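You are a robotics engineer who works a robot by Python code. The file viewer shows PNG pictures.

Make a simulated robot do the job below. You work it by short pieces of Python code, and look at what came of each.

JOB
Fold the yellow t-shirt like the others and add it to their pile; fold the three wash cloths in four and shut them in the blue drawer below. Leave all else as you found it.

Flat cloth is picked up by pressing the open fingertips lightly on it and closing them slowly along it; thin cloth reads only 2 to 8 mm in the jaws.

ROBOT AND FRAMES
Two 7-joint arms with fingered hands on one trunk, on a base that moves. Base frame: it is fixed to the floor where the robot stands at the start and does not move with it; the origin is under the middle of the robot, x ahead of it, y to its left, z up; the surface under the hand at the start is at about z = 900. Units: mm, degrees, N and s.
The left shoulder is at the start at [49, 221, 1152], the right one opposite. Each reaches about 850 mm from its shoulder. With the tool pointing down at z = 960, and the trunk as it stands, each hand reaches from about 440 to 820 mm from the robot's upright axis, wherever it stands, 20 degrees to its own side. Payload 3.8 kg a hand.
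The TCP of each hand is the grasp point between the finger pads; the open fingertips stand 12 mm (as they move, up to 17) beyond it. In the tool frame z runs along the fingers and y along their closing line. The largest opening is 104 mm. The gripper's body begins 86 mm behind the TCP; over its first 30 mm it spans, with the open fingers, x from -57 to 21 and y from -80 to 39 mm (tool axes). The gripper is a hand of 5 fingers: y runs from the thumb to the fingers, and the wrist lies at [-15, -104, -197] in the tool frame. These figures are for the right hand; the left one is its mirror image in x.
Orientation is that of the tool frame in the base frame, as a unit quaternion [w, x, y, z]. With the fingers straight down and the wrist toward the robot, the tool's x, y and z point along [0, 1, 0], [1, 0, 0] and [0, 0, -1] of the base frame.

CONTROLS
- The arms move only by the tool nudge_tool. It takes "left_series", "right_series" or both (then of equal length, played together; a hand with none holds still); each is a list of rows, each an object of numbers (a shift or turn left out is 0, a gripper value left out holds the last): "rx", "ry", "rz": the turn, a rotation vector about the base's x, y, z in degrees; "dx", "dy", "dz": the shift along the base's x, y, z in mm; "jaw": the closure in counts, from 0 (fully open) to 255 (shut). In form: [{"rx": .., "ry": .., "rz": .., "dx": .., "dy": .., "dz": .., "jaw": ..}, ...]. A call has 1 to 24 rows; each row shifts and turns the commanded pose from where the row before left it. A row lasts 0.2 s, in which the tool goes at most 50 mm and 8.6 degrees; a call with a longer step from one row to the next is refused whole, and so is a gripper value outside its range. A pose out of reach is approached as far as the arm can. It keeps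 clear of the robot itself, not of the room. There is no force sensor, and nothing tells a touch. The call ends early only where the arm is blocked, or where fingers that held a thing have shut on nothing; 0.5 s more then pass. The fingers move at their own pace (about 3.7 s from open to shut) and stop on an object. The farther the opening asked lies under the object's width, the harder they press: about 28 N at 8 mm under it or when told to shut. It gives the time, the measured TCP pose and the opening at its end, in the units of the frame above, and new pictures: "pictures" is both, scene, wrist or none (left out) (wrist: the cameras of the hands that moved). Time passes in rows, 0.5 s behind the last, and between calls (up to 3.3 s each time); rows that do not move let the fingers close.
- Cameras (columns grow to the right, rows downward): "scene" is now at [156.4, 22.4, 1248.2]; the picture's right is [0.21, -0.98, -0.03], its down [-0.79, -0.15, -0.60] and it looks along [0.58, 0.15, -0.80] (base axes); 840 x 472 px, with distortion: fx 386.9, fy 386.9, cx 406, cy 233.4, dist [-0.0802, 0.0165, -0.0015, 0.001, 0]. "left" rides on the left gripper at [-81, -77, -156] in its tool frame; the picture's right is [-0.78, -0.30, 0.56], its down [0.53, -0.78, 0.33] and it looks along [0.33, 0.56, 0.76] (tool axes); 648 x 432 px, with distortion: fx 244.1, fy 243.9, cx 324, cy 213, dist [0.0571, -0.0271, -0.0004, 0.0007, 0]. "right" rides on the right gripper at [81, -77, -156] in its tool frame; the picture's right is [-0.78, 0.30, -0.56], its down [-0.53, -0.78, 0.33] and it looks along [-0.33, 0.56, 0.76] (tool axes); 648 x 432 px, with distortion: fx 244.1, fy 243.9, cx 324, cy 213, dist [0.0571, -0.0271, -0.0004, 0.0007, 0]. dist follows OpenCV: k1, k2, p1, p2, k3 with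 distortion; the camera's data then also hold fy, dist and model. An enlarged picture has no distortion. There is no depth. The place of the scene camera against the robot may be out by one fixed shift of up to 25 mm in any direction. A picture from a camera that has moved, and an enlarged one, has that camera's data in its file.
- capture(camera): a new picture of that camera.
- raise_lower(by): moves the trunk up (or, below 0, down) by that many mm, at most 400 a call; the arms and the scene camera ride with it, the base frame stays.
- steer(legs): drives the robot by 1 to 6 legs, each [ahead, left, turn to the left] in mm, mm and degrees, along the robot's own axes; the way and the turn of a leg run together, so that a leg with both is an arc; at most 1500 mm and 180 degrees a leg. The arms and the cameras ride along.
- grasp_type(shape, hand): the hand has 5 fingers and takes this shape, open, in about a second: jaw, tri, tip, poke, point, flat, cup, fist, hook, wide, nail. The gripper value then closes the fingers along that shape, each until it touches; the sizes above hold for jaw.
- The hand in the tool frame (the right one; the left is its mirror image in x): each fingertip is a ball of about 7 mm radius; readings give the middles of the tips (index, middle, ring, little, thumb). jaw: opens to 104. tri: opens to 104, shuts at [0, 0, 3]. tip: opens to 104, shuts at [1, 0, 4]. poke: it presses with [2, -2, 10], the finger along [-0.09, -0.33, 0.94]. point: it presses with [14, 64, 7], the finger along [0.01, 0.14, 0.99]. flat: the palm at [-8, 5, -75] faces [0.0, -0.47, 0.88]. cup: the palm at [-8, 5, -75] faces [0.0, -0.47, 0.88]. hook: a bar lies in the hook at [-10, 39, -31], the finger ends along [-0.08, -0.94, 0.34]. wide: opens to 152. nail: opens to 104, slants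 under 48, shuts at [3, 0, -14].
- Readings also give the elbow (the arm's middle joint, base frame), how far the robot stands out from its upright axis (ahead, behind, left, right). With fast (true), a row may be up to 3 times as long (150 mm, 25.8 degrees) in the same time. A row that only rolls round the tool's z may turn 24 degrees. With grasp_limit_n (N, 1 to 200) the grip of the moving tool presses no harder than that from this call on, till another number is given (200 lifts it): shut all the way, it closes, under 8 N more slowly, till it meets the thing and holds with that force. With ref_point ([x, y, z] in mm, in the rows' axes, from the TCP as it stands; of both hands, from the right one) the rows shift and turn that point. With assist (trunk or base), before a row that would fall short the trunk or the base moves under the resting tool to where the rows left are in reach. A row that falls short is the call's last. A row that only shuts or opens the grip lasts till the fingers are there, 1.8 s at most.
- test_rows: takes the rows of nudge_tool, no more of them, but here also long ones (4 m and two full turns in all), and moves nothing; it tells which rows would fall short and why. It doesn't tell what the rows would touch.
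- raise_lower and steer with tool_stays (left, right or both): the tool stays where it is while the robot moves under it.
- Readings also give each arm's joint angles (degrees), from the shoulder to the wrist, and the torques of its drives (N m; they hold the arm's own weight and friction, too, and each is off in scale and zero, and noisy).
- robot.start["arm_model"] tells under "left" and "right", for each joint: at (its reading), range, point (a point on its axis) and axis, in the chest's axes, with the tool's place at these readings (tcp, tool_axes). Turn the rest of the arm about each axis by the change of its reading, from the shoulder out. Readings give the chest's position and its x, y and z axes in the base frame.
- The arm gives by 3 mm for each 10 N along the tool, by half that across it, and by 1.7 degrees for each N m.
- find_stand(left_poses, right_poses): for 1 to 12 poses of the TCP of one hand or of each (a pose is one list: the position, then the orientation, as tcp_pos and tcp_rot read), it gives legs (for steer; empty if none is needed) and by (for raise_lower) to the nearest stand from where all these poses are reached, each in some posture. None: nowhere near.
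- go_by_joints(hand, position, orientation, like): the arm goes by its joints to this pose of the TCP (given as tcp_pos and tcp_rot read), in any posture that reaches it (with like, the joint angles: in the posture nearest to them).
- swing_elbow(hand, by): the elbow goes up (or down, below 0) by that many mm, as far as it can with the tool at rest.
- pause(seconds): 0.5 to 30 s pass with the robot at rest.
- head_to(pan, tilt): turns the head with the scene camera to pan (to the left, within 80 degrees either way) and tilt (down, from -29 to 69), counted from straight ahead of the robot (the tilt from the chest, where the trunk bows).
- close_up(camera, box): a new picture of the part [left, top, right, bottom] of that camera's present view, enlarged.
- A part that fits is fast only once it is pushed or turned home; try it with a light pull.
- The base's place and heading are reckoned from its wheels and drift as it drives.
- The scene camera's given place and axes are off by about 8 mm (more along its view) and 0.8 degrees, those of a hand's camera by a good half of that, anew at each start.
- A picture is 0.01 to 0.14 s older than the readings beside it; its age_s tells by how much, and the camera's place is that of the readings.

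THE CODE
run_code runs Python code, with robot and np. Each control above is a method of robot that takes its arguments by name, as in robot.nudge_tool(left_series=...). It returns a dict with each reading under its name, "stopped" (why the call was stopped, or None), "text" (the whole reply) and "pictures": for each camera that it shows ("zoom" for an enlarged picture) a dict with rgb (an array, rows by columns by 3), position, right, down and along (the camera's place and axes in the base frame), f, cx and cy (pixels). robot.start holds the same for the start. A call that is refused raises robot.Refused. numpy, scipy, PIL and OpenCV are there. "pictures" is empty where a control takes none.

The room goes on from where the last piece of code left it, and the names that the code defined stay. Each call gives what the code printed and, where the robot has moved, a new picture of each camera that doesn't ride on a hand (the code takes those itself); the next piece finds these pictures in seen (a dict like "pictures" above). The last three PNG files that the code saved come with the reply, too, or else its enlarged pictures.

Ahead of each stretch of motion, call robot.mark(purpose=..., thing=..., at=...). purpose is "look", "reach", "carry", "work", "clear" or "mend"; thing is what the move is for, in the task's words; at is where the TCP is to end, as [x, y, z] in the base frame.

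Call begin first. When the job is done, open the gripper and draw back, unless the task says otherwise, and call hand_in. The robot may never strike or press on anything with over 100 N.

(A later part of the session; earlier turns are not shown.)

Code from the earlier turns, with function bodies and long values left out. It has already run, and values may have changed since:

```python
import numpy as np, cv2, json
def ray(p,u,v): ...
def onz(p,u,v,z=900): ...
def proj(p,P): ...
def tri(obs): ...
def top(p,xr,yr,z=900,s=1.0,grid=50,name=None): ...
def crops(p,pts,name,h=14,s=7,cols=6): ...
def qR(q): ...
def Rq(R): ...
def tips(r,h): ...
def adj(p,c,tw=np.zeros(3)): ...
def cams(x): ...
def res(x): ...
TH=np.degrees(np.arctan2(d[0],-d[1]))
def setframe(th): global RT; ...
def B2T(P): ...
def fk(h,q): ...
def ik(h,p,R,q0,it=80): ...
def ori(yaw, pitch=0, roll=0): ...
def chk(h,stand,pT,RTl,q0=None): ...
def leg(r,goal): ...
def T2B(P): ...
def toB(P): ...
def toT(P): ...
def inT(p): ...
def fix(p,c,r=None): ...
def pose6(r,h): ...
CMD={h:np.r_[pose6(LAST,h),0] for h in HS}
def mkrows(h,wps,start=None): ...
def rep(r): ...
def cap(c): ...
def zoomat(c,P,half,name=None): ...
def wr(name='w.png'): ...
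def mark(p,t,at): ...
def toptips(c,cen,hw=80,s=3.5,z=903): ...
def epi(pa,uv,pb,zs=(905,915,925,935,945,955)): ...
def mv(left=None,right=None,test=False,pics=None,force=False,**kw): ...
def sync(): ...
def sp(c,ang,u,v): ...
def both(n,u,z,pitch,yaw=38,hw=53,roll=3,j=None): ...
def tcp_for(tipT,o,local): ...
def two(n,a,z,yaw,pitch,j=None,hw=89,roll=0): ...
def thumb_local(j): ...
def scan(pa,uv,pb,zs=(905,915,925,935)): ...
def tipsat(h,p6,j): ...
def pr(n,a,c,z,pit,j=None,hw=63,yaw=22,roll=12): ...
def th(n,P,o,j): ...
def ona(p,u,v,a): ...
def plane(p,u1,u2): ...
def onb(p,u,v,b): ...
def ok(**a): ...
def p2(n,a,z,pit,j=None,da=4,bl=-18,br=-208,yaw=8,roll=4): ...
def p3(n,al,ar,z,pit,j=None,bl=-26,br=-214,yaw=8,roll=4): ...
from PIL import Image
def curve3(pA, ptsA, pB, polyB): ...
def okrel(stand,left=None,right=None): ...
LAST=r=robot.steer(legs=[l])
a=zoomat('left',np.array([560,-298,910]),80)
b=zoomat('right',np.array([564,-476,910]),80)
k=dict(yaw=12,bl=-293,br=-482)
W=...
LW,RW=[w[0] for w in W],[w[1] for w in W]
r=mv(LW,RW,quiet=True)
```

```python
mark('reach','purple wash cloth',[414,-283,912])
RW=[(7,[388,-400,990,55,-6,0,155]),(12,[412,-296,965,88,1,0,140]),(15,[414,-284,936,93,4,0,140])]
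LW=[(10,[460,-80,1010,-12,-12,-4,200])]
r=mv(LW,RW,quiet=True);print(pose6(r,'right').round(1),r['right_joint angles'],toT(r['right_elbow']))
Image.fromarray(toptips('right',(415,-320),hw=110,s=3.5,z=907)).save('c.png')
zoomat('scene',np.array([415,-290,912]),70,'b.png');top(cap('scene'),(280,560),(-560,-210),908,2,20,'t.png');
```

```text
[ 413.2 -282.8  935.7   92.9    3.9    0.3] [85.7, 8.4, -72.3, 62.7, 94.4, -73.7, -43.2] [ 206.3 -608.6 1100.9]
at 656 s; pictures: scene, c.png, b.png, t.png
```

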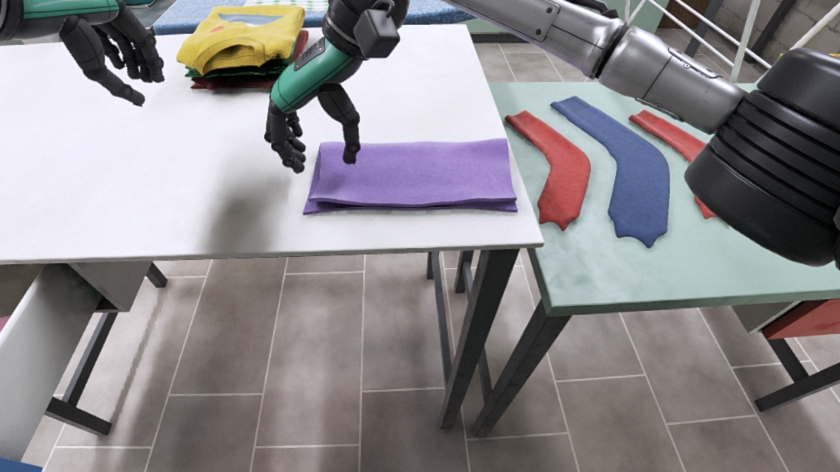

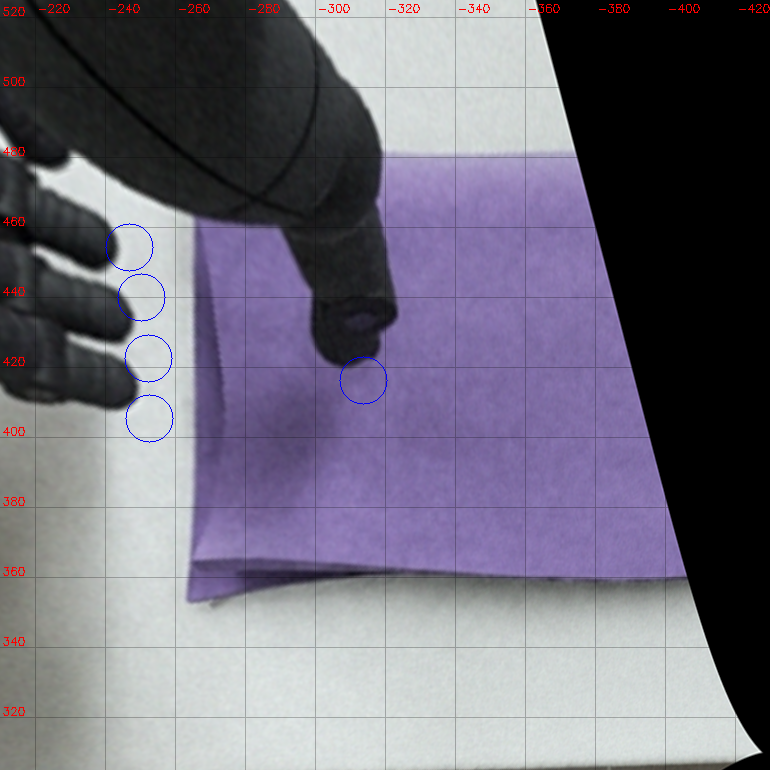

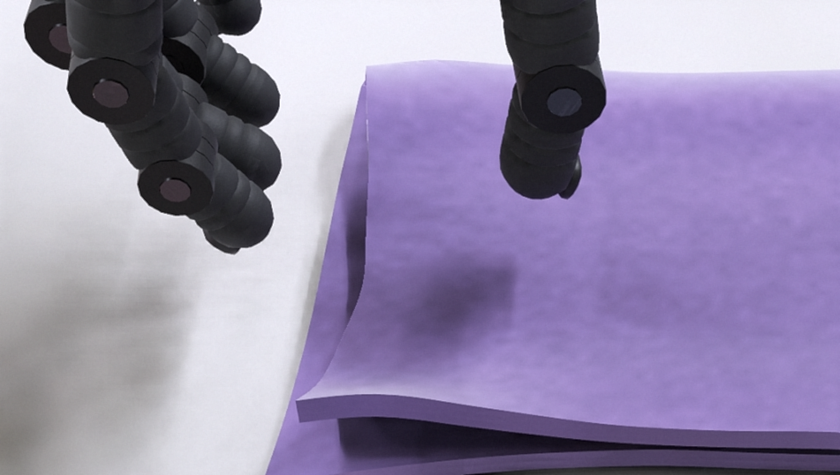

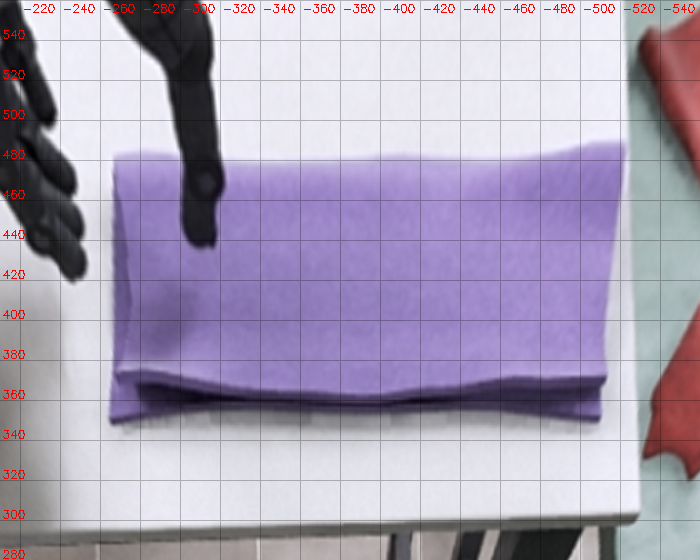

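```python
RW=[(3,[415,-284,917,93,4,0]),(4,[415,-284,912.0]),(5,[]),(12,[415.5,-296,912.0,None,None,None,222]),(13,[415.5,-299,912.0,None,None,None,255]),(16,[])]
r=mv(right=RW,quiet=True);print(pose6(r,'right').round(1),r['right_gripper_width'],r['right_fingertips'])
top(cap('scene'),(280,560),(-560,-210),908,2,20,'t.png');zoomat('scene',np.array([415,-300,915]),70,'b.png');zoomat('right',np.array([415,-300,915]),100,'a.png');
```

```text
[ 415.7 -297.2  914.6   92.6    3.7    0.1] 7.3 [[11.1, 13.5, 3.3], [-11.6, 10.9, 3.0], [-28.2, 7.2, 0.3], [-42.9, 7.9, -12.3], [5.4, -4.5, 0.5]]
at 660 s; pictures: scene, t.png, b.png, a.png
```

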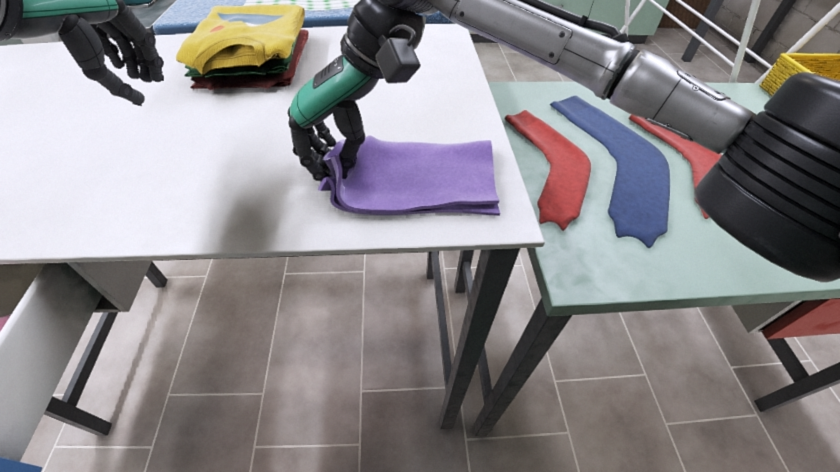

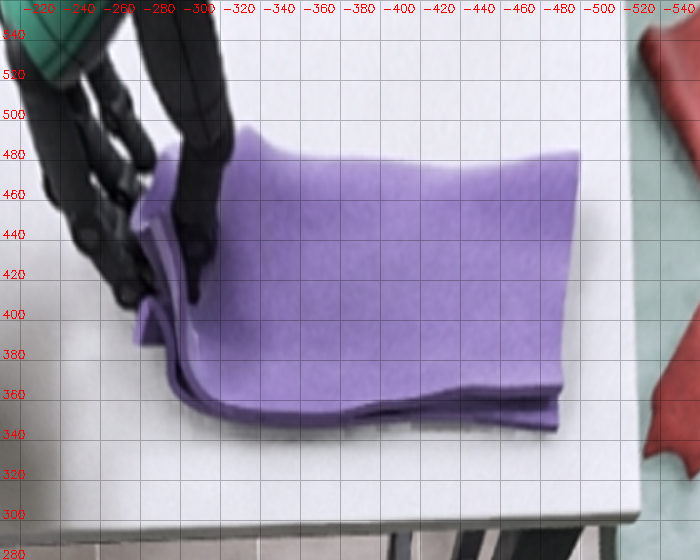

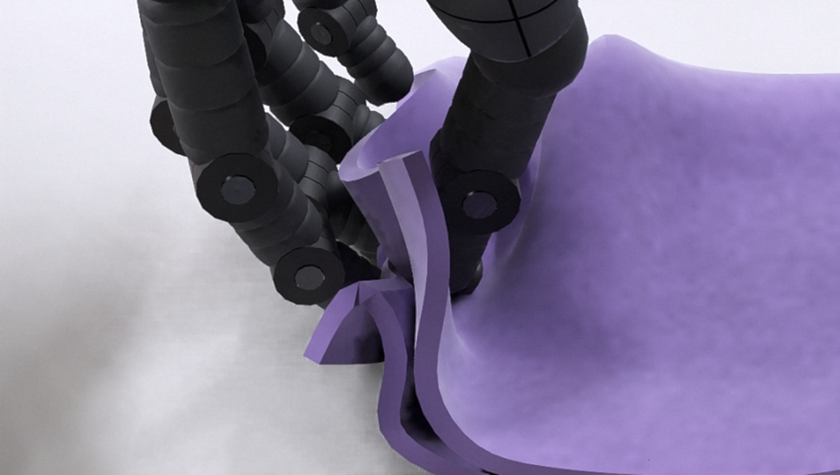

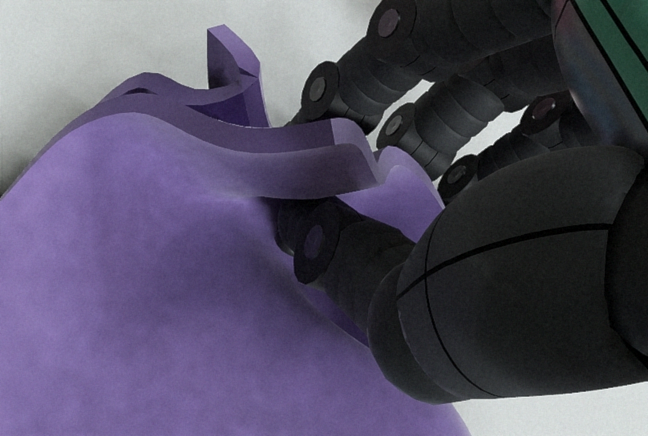

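```python
mark('work','purple wash cloth',[415,-445,942])
r=mv(right=[(3,[415,-305,942,93,-3,0]),(5,[415,-322,968,92,-10,0])],quiet=True);print(r['right_gripper_width'],r['right_fingertips'])
zoomat('scene',np.array([415,-345,945]),90,'b.png');top(cap('scene'),(280,560),(-560,-210),908,2,20,'t.png');
```

```text
1.9 [[16.6, 10.4, 4.4], [-10.3, 5.1, 1.5], [-28.1, 4.2, 0.3], [-43.2, 6.3, -12.5], [4.5, -0.6, -0.3]]
at 662 s; pictures: scene, b.png, t.png
```

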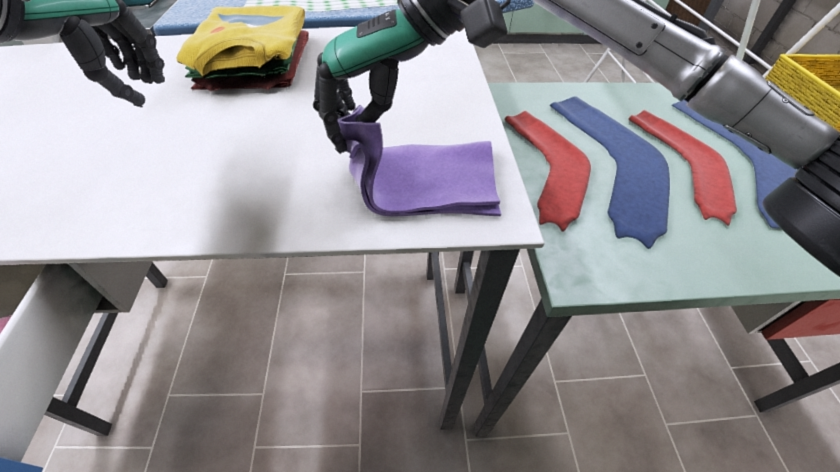

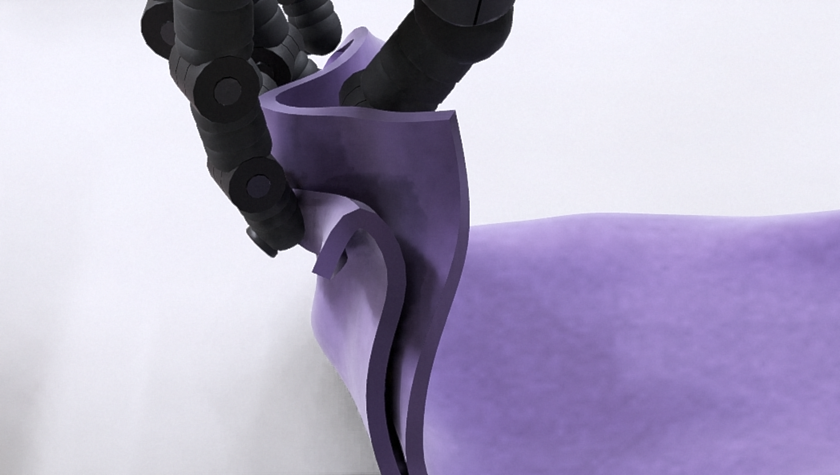

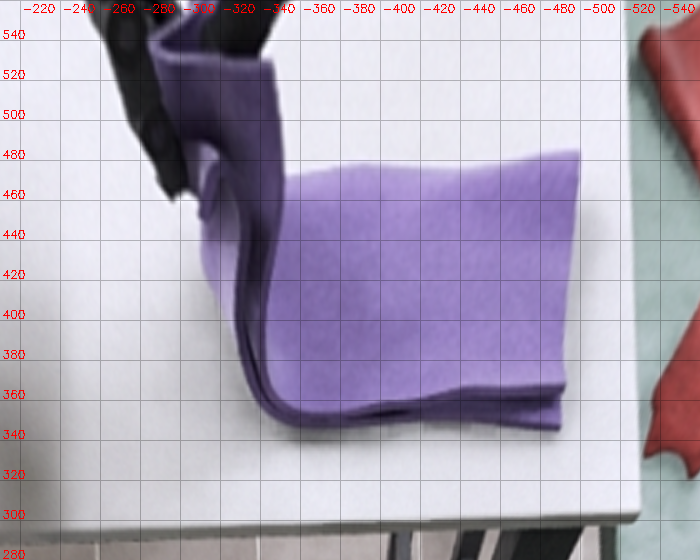

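```python
RW=[(3,[415,-357,980,91,-19,0]),(6,[415,-398,977,90,-31,0]),(11,[414,-445,942,90,-42,0])]
r=mv(right=RW,quiet=True);print(r['right_gripper_width'],r['right_joint angles'],toT(r['right_elbow']))
zoomat('scene',np.array([415,-430,920]),90,'a.png');top(cap('scene'),(280,560),(-560,-210),908,2,20,'t.png');zoomat('right',np.array([415,-450,920]),130,'b.png');
```

```text
0.3 [54.3, 36.1, -41.6, 74.5, 128.0, -70.5, -78.6] [ 113.3 -750.7 1000.2]
at 665 s; pictures: scene, a.png, t.png, b.png
```

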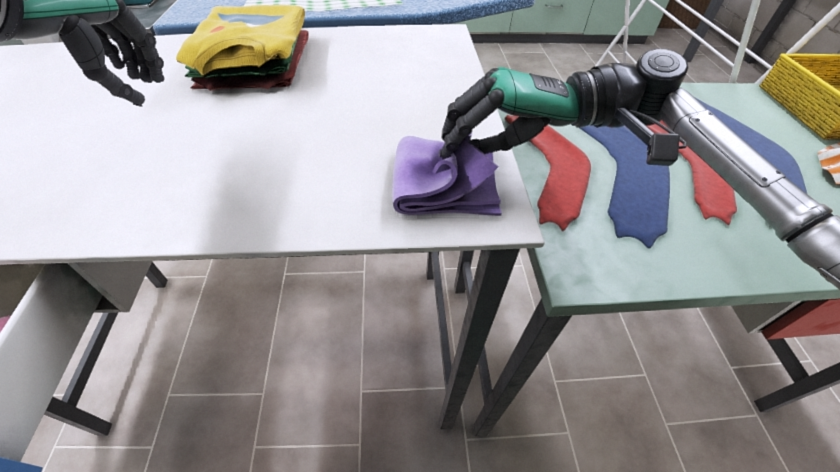

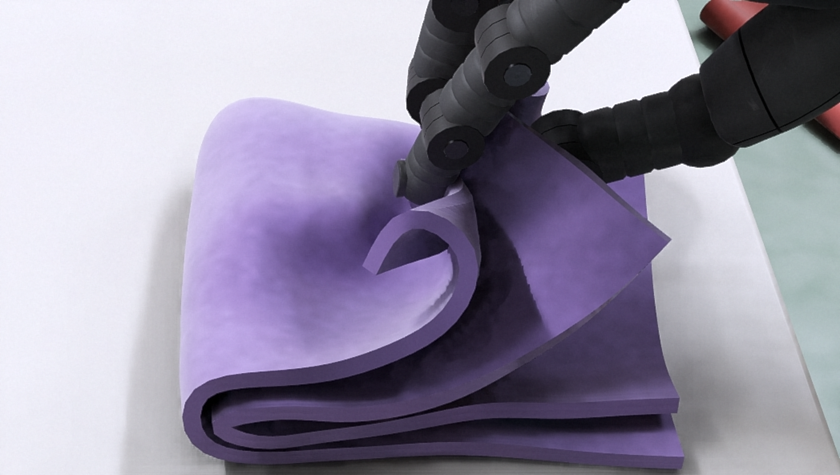

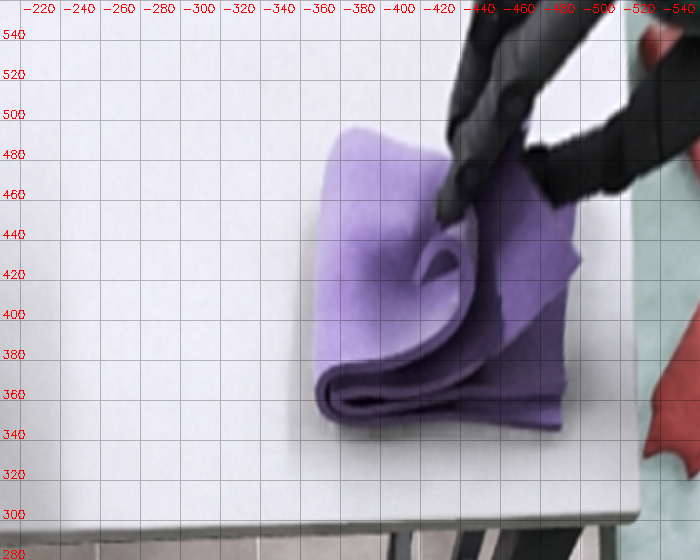

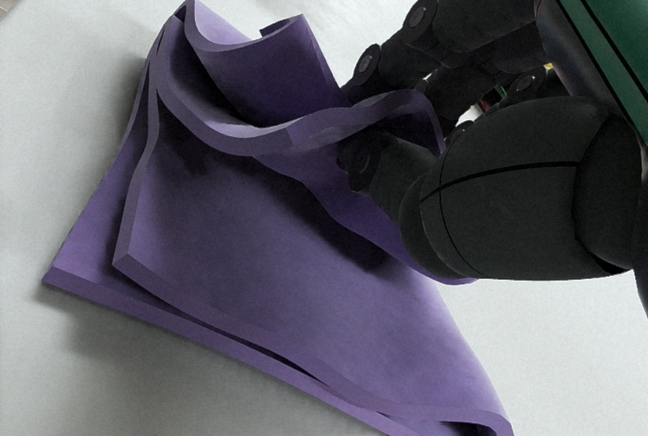

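```python
mark('clear','purple wash cloth',[400,-513,929])
RW=[(3,[411,-449,939,90,-36,0,195])]
r=mv(right=RW,quiet=True)
zoomat('scene',np.array([415,-430,920]),90,'a.png');zoomat('right',np.array([415,-450,920]),130,'b.png');
```

```text
at 666 s; pictures: scene, a.png, b.png
```

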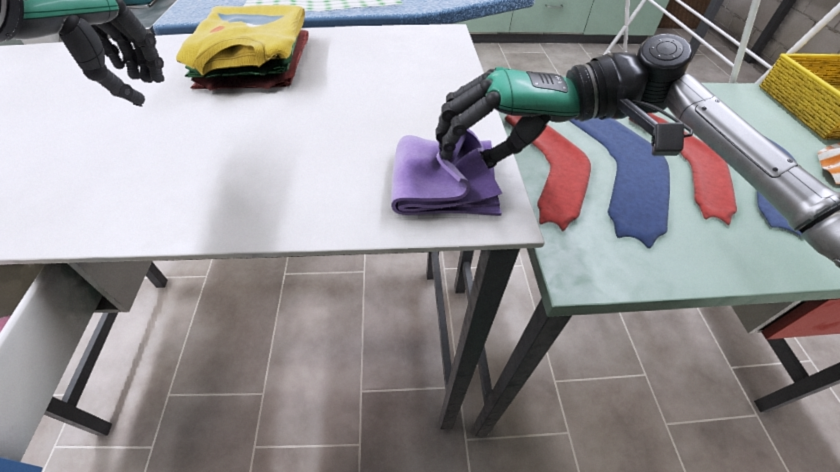

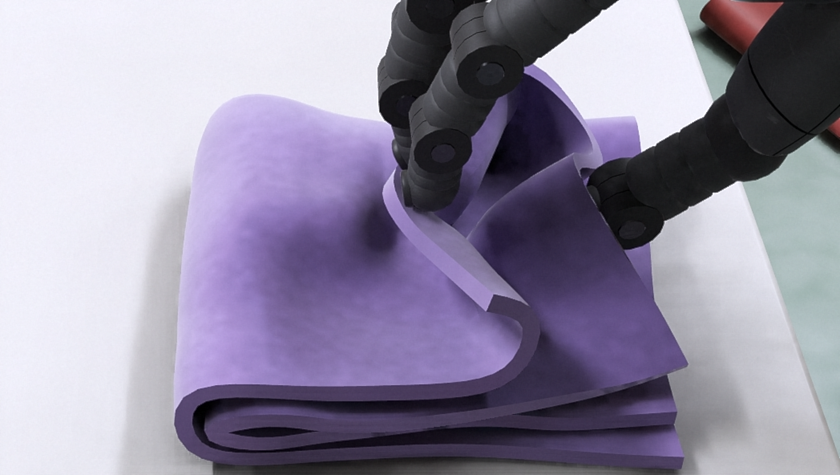

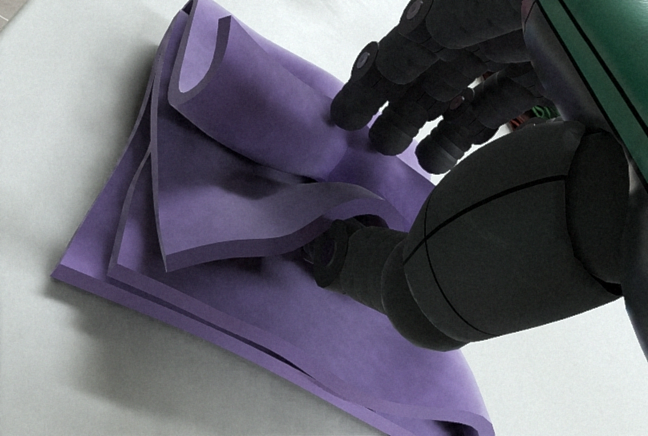

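```python
RW=[(3,[409,-468,942,90,-35,0,190]),(7,[406,-505,952,90,-32,0,180])]
r=mv(right=RW,quiet=True);print(toT(tips(r,'right')).round())
zoomat('scene',np.array([415,-440,920]),90,'a.png');top(cap('scene'),(280,560),(-560,-280),908,2,20,'t.png');zoomat('right',np.array([415,-450,920]),130,'b.png');
```

```text
[[ 400. -482.  961.]
 [ 417. -483.  961.]
 [ 434. -484.  964.]
 [ 448. -489.  976.]
 [ 405. -521.  938.]]
at 668 s; pictures: scene, a.png, t.png, b.png
```

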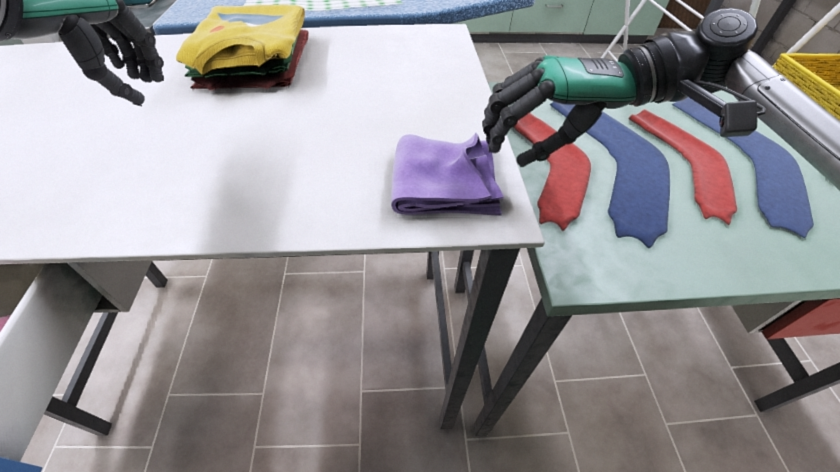

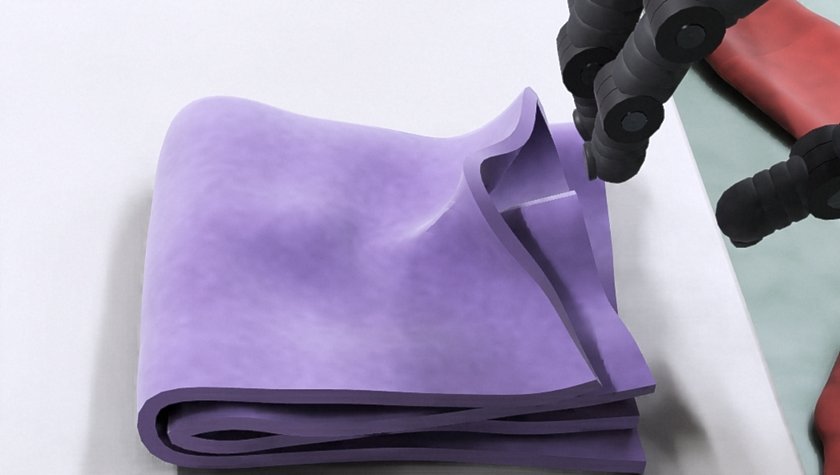

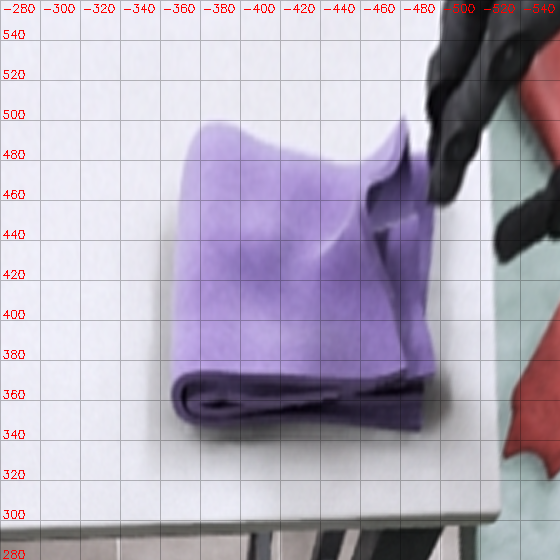

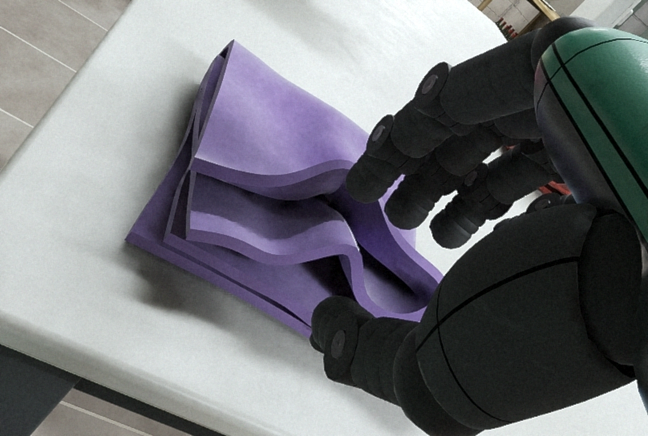

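```python
def fg(n,P,o,j): return (n,tcp_for(P,o,(-2.5,(104*(1-j/255)+14)/2,3.5))+[j])
mark('work','purple wash cloth',[414,-505,918])
RW=[fg(4,(411,-445,964),(90,-16,0),125),fg(7,(414,-420,950),(90,-5,0),85),fg(9,(414,-420,932),(90,-4,0),58),fg(13,(414,-448,927),(90,-6,0),40),fg(15,(414,-455,922),(90,-8,0),40)]
r=mv(right=RW,quiet=True);print(pose6(r,'right').round(1),CMD['right'].round(1),toT(tips(r,'right')).round(1))
zoomat('scene',np.array([415,-450,920]),90,'a.png');top(cap('scene'),(280,560),(-600,-320),908,2,20,'t.png');zoomat('right',np.array([415,-460,920]),130,'b.png');
```

```text
[ 410.7 -504.6  919.4   90.    -8.2    0. ] [ 411.5 -505.8  918.4   90.    -8.     0.    40. ] [[ 404.4 -453.4  922.5]
 [ 421.3 -451.7  923.1]
 [ 437.4 -454.4  926.8]
 [ 453.3 -457.7  941.7]
 [ 410.6 -555.1  908.9]]
at 671 s; pictures: scene, a.png, t.png, b.png
```

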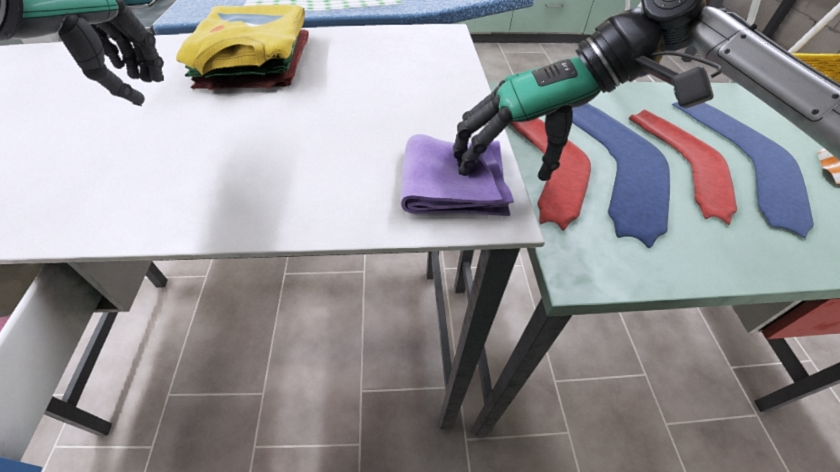

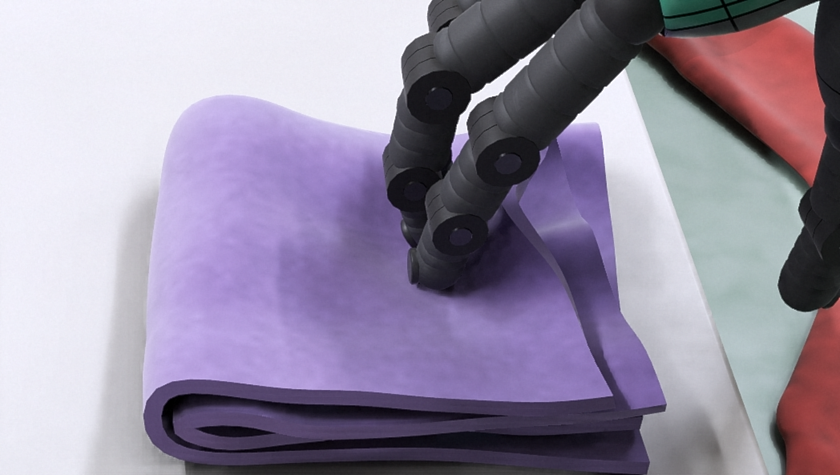

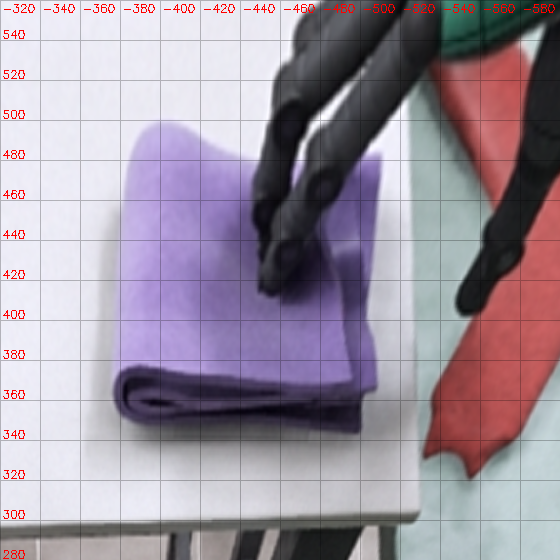

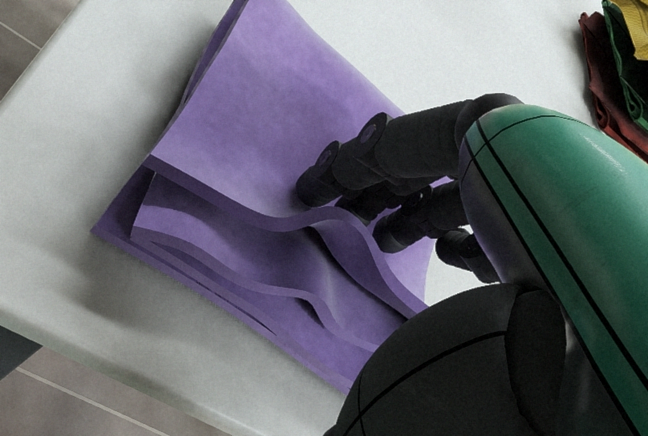

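```python
zr=zoomat('right',np.array([415,-460,920]),130)
print([onz(zr,*p,901).round(0) for p in [(5,322),(120,378),(235,430)]])
RW=[fg(8,(414,-520,922),(90,-30,0),60)]
r=mv(right=RW,quiet=True);print(pose6(r,'right').round(1),CMD['right'].round(1),toT(tips(r,'right')).round(1),r['right_joint angles'],toT(r['right_elbow']))
zoomat('scene',np.array([415,-510,915]),90,'a.png');top(cap('scene'),(280,560),(-640,-360),908,2,20,'t.png');zr=zoomat('right',np.array([415,-530,905]),150,'b.png');
```

```text
[array([ 342., -536.,  901.]), array([ 375., -535.,  901.]), array([ 413., -533.,  901.])]
[ 411.3 -560.9  902.1   89.9  -30.2   -0.1] [ 411.5 -562.2  901.6   90.   -30.     0.    60. ] [[ 405.4 -517.6  921.9]
 [ 422.  -516.8  922.8]
 [ 438.6 -520.6  925.5]
 [ 454.4 -526.9  938.4]
 [ 411.3 -600.7  874.5]] [56.6, 45.2, -43.6, 68.1, 125.7, -80.8, -84.0] [  98.3 -787.  1023.8]
at 673 s; pictures: scene, a.png, t.png, b.png
```

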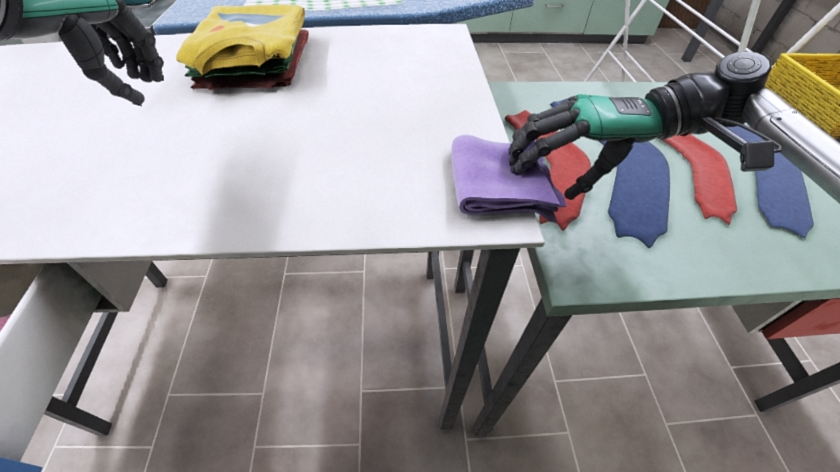

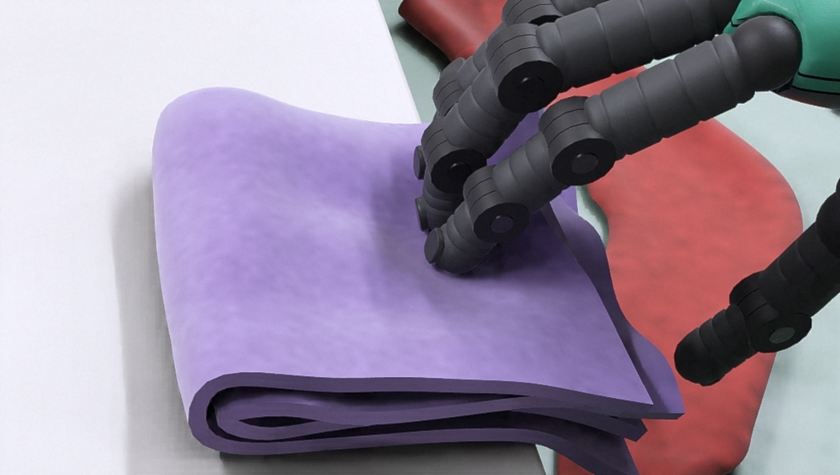

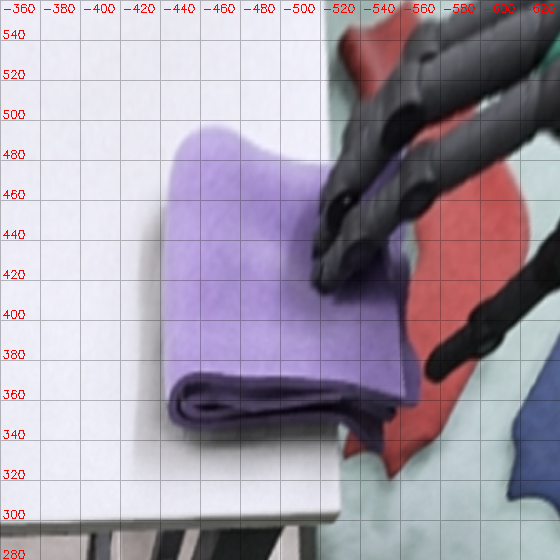

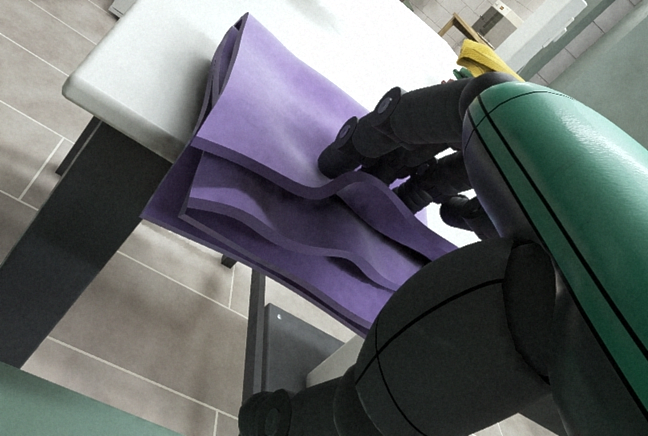

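```python
mark('reach','purple wash cloth',[411,-543,908])
RW=[fg(6,(414,-531,922),(90,-58,0),130),fg(12,(414,-535,922.5),(90,-60,0),212),fg(13,(414,-536,922.5),(90,-60,0),222)]
RW.append((14,RW[-1][1][:6]+[255]));RW.append((16,[]))
print(np.round(RW[-2][1],1))
r=mv(right=RW,quiet=True);print(pose6(r,'right').round(1),r['right_gripper_width'],toT(tips(r,'right')).round(1),r['right_joint angles'],toT(r['right_elbow']))
zoomat('scene',np.array([415,-520,915]),90,'a.png');zr=zoomat('right',np.array([415,-530,905]),130,'b.png');
```

```text
[ 411.5 -545.9  912.4   90.   -60.     0.   255. ]
[ 410.9 -545.9  912.2   90.5  -59.8   -0.7] 10.3 [[ 406.  -535.3  922. ]
 [ 421.9 -536.4  921.7]
 [ 438.9 -540.2  920.7]
 [ 453.9 -552.   926.9]
 [ 411.1 -549.8  901.4]] [49.7, 35.0, -34.2, 51.5, 144.1, -90.7, -97.8] [ 103.4 -748.1  985. ]
at 677 s; pictures: scene, a.png, b.png
```

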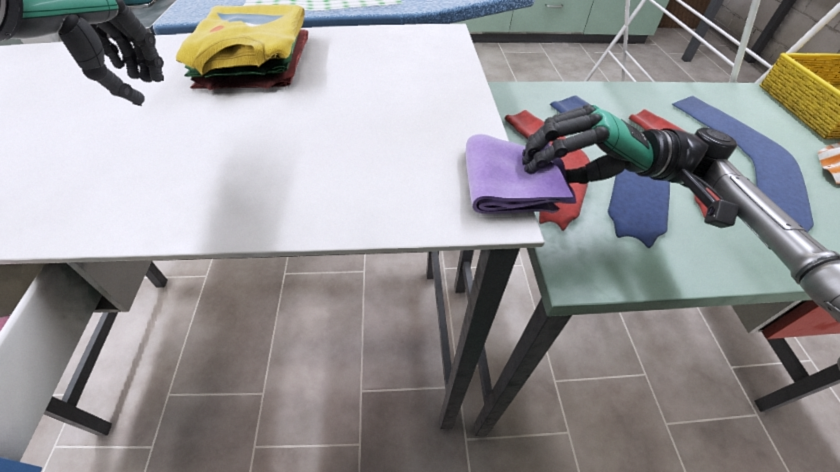

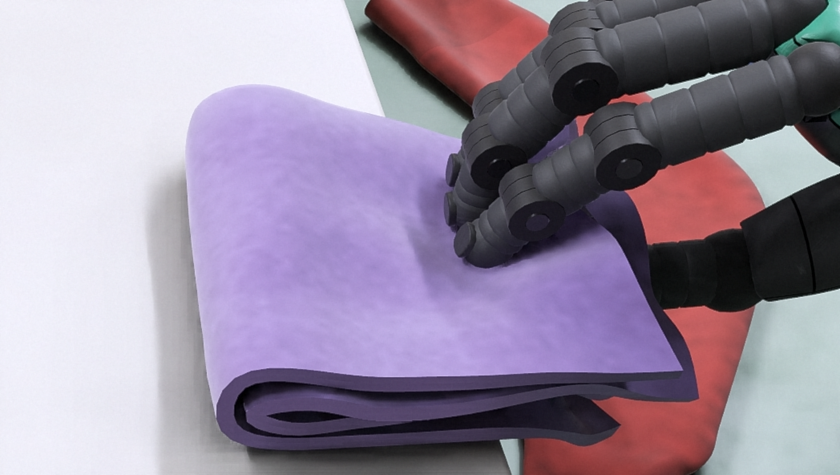

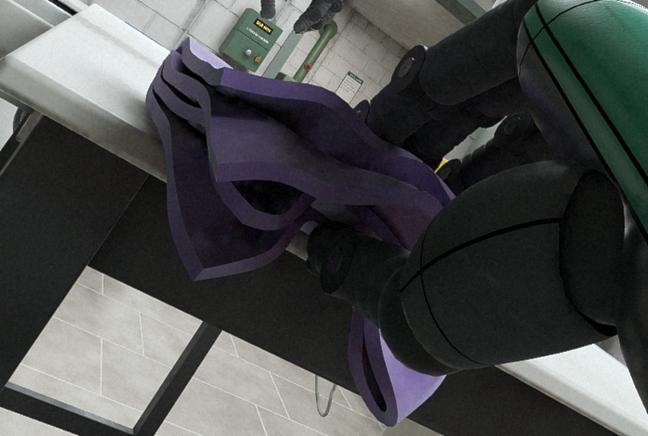

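```python
mark('carry','purple wash cloth',[198,285,828])
RW=[(3,[411,-543,938,90,-55,0,255]),(8,[405,-490,985,90,-32,0,255])]
r=mv(right=RW,quiet=True);print(pose6(r,'right').round(1),r['right_gripper_width'],r['right_fingertips'])
zoomat('scene',np.array([410,-460,950]),100,'a.png');zr=zoomat('right',np.array([410,-470,955]),150,'b.png');zl=zoomat('left',np.array([410,-470,955]),80,'c.png');
```

```text
[ 404.5 -488.7  984.6   90.   -32.2    0.1] 2.7 [[7.1, 9.0, 3.9], [-9.8, 9.4, 2.9], [-26.9, 2.4, -0.7], [-43.5, 4.5, -11.0], [1.5, -12.2, 4.0]]
at 681 s; pictures: scene, a.png, b.png, c.png
```

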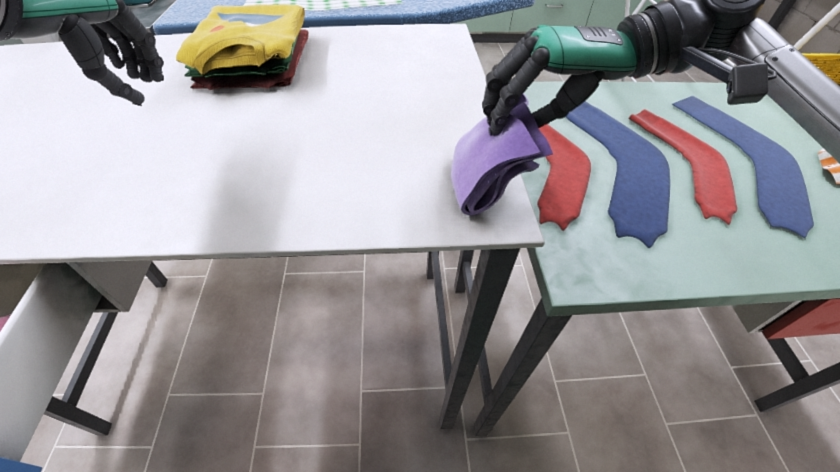

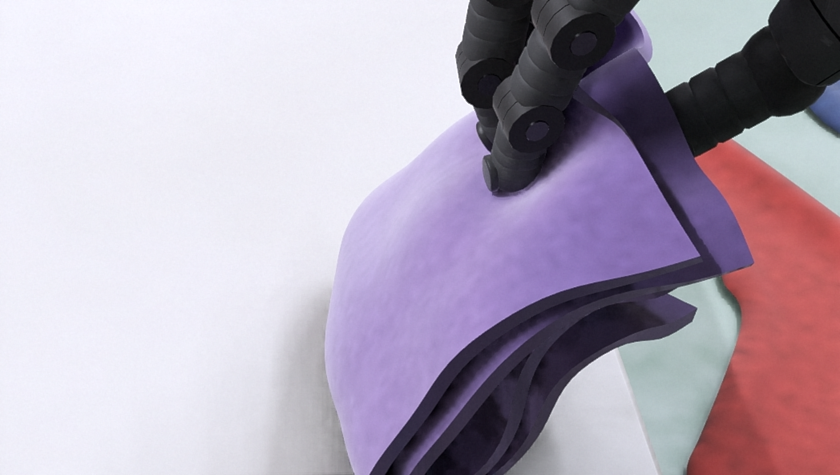

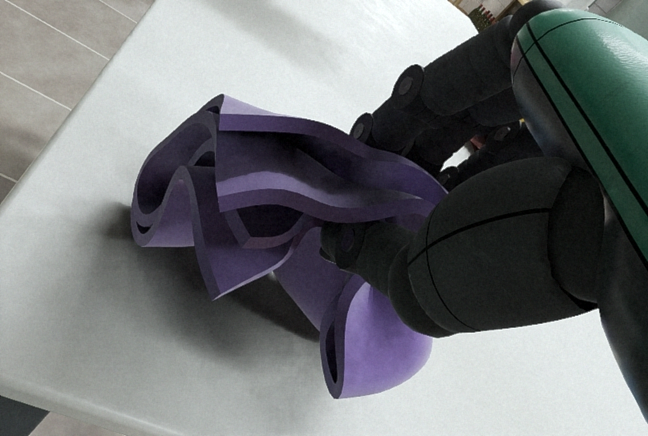

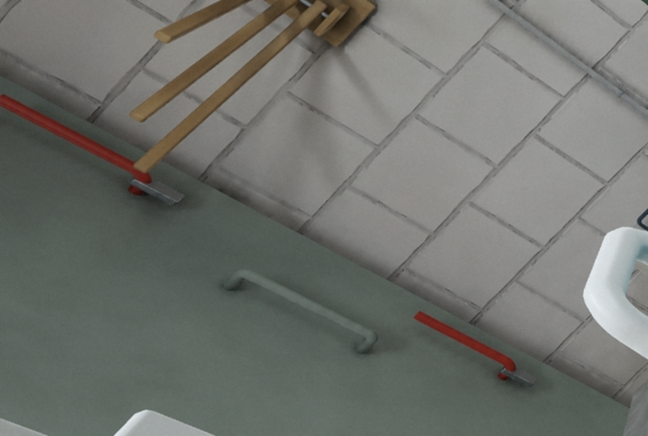

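```python
P=toT(tips(LAST,'right'))[4]
zr=zoomat('right',P,55,'b.png');zs=zoomat('scene',P,50,'a.png');print(P)
```

```text
[ 403.  -496.8  974.7]
at 681 s; pictures: b.png, a.png
```

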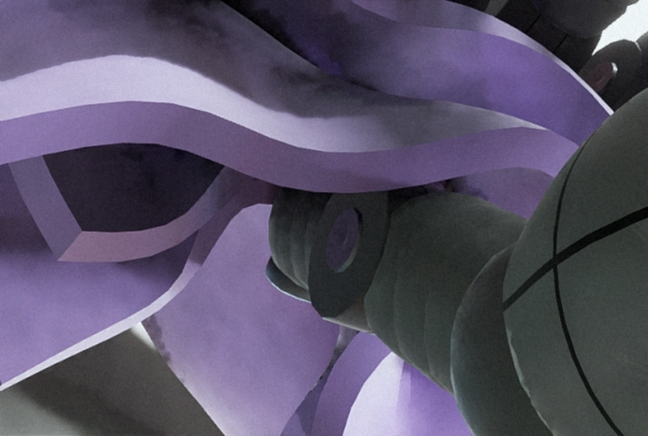

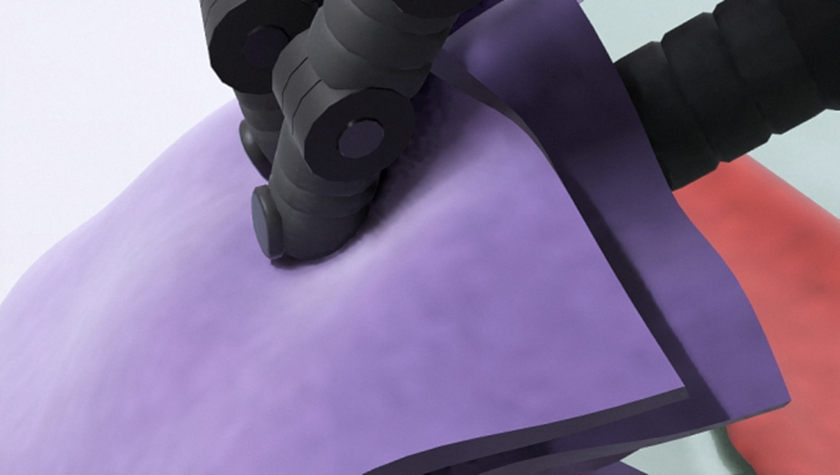

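```python
RW=[(8,[450,-390,1032,90,-28,0,255])]
r=mv(right=RW,quiet=True);print(pose6(r,'right').round(1),r['right_gripper_width'],r['right_fingertips'])
zoomat('scene',np.array([450,-375,985]),100,'a.png');zr=zoomat('right',np.array([450,-380,995]),150,'b.png')
```

```text
[ 449.6 -388.6 1032.5   90.   -28.     0.1] 2.2 [[7.5, 9.3, 4.1], [-10.5, 8.1, 3.4], [-26.9, 2.4, -0.7], [-41.6, 3.2, -12.3], [2.0, -14.5, 2.8]]
at 683 s; pictures: scene, a.png, b.png
```

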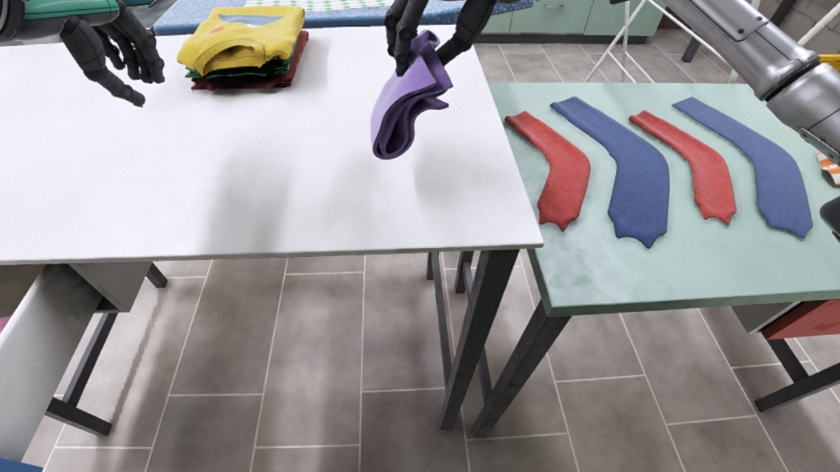

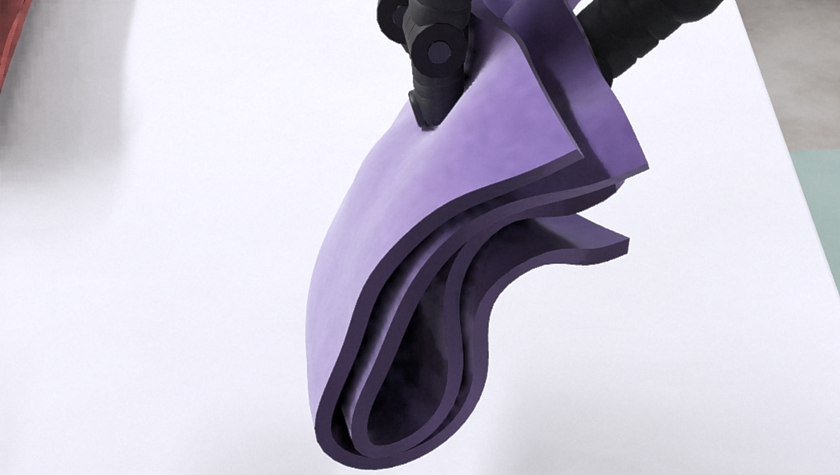

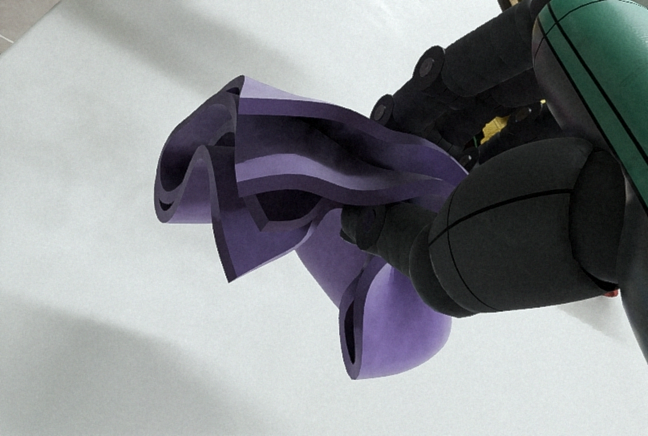

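```python
l=leg(LAST,(-272,240,0));print(l)
LAST=r=robot.steer(legs=[l]);sync();rep(r)
x,y,hd=LAST['robot x, y, heading'];st=toT([x,y,0])[:2];print(st,hd-TH)
P=CMD['right'][:3]
zr=zoomat('right',P+[0,10,-37],150,'b.png');zs=zoomat('scene',[195,280,800],130,'a.png')
```

```text
[-141.53999883204912, 619.4432012513511, -0.10262684447841863]
left [ 302.1  577.5 1009.9  -10.4  -12.3   -4.2] cmd [ 302.1  577.5 1009.9  -10.4  -12.3   -4.2  200. ] w 21.9 tipz [1002.6 1001.7 1005.1 1015.8  995.6]
    q [85.2, 73.1, -71.6, 104.3, 73.9, -49.4, 24.1] tq [11.15, 2.1, 9.14, 1.11, -0.04, 0.99, 0.05] elb [-133.4  764.4 1138.9]
right [ 300.4  267.5 1031.8   91.5  -28.     0.2] cmd [ 300.4  267.5 1031.8   91.5  -28.     0.2  255. ] w 2.2 tipz [1025.6 1025.6 1026.4 1037.  1014.5]
    q [76.3, 27.5, -51.4, 68.3, 116.5, -72.4, -60.3] tq [23.38, -1.45, 4.77, 4.59, 0.87, 0.48, -0.27] elb [  35.7  -60.  1073.3]
t 688.0 stopped None chest [-270.4  268.1 1159.2]
[-278.6  266.8] 1.6026268444784186
at 688 s; pictures: scene, b.png, a.png
```

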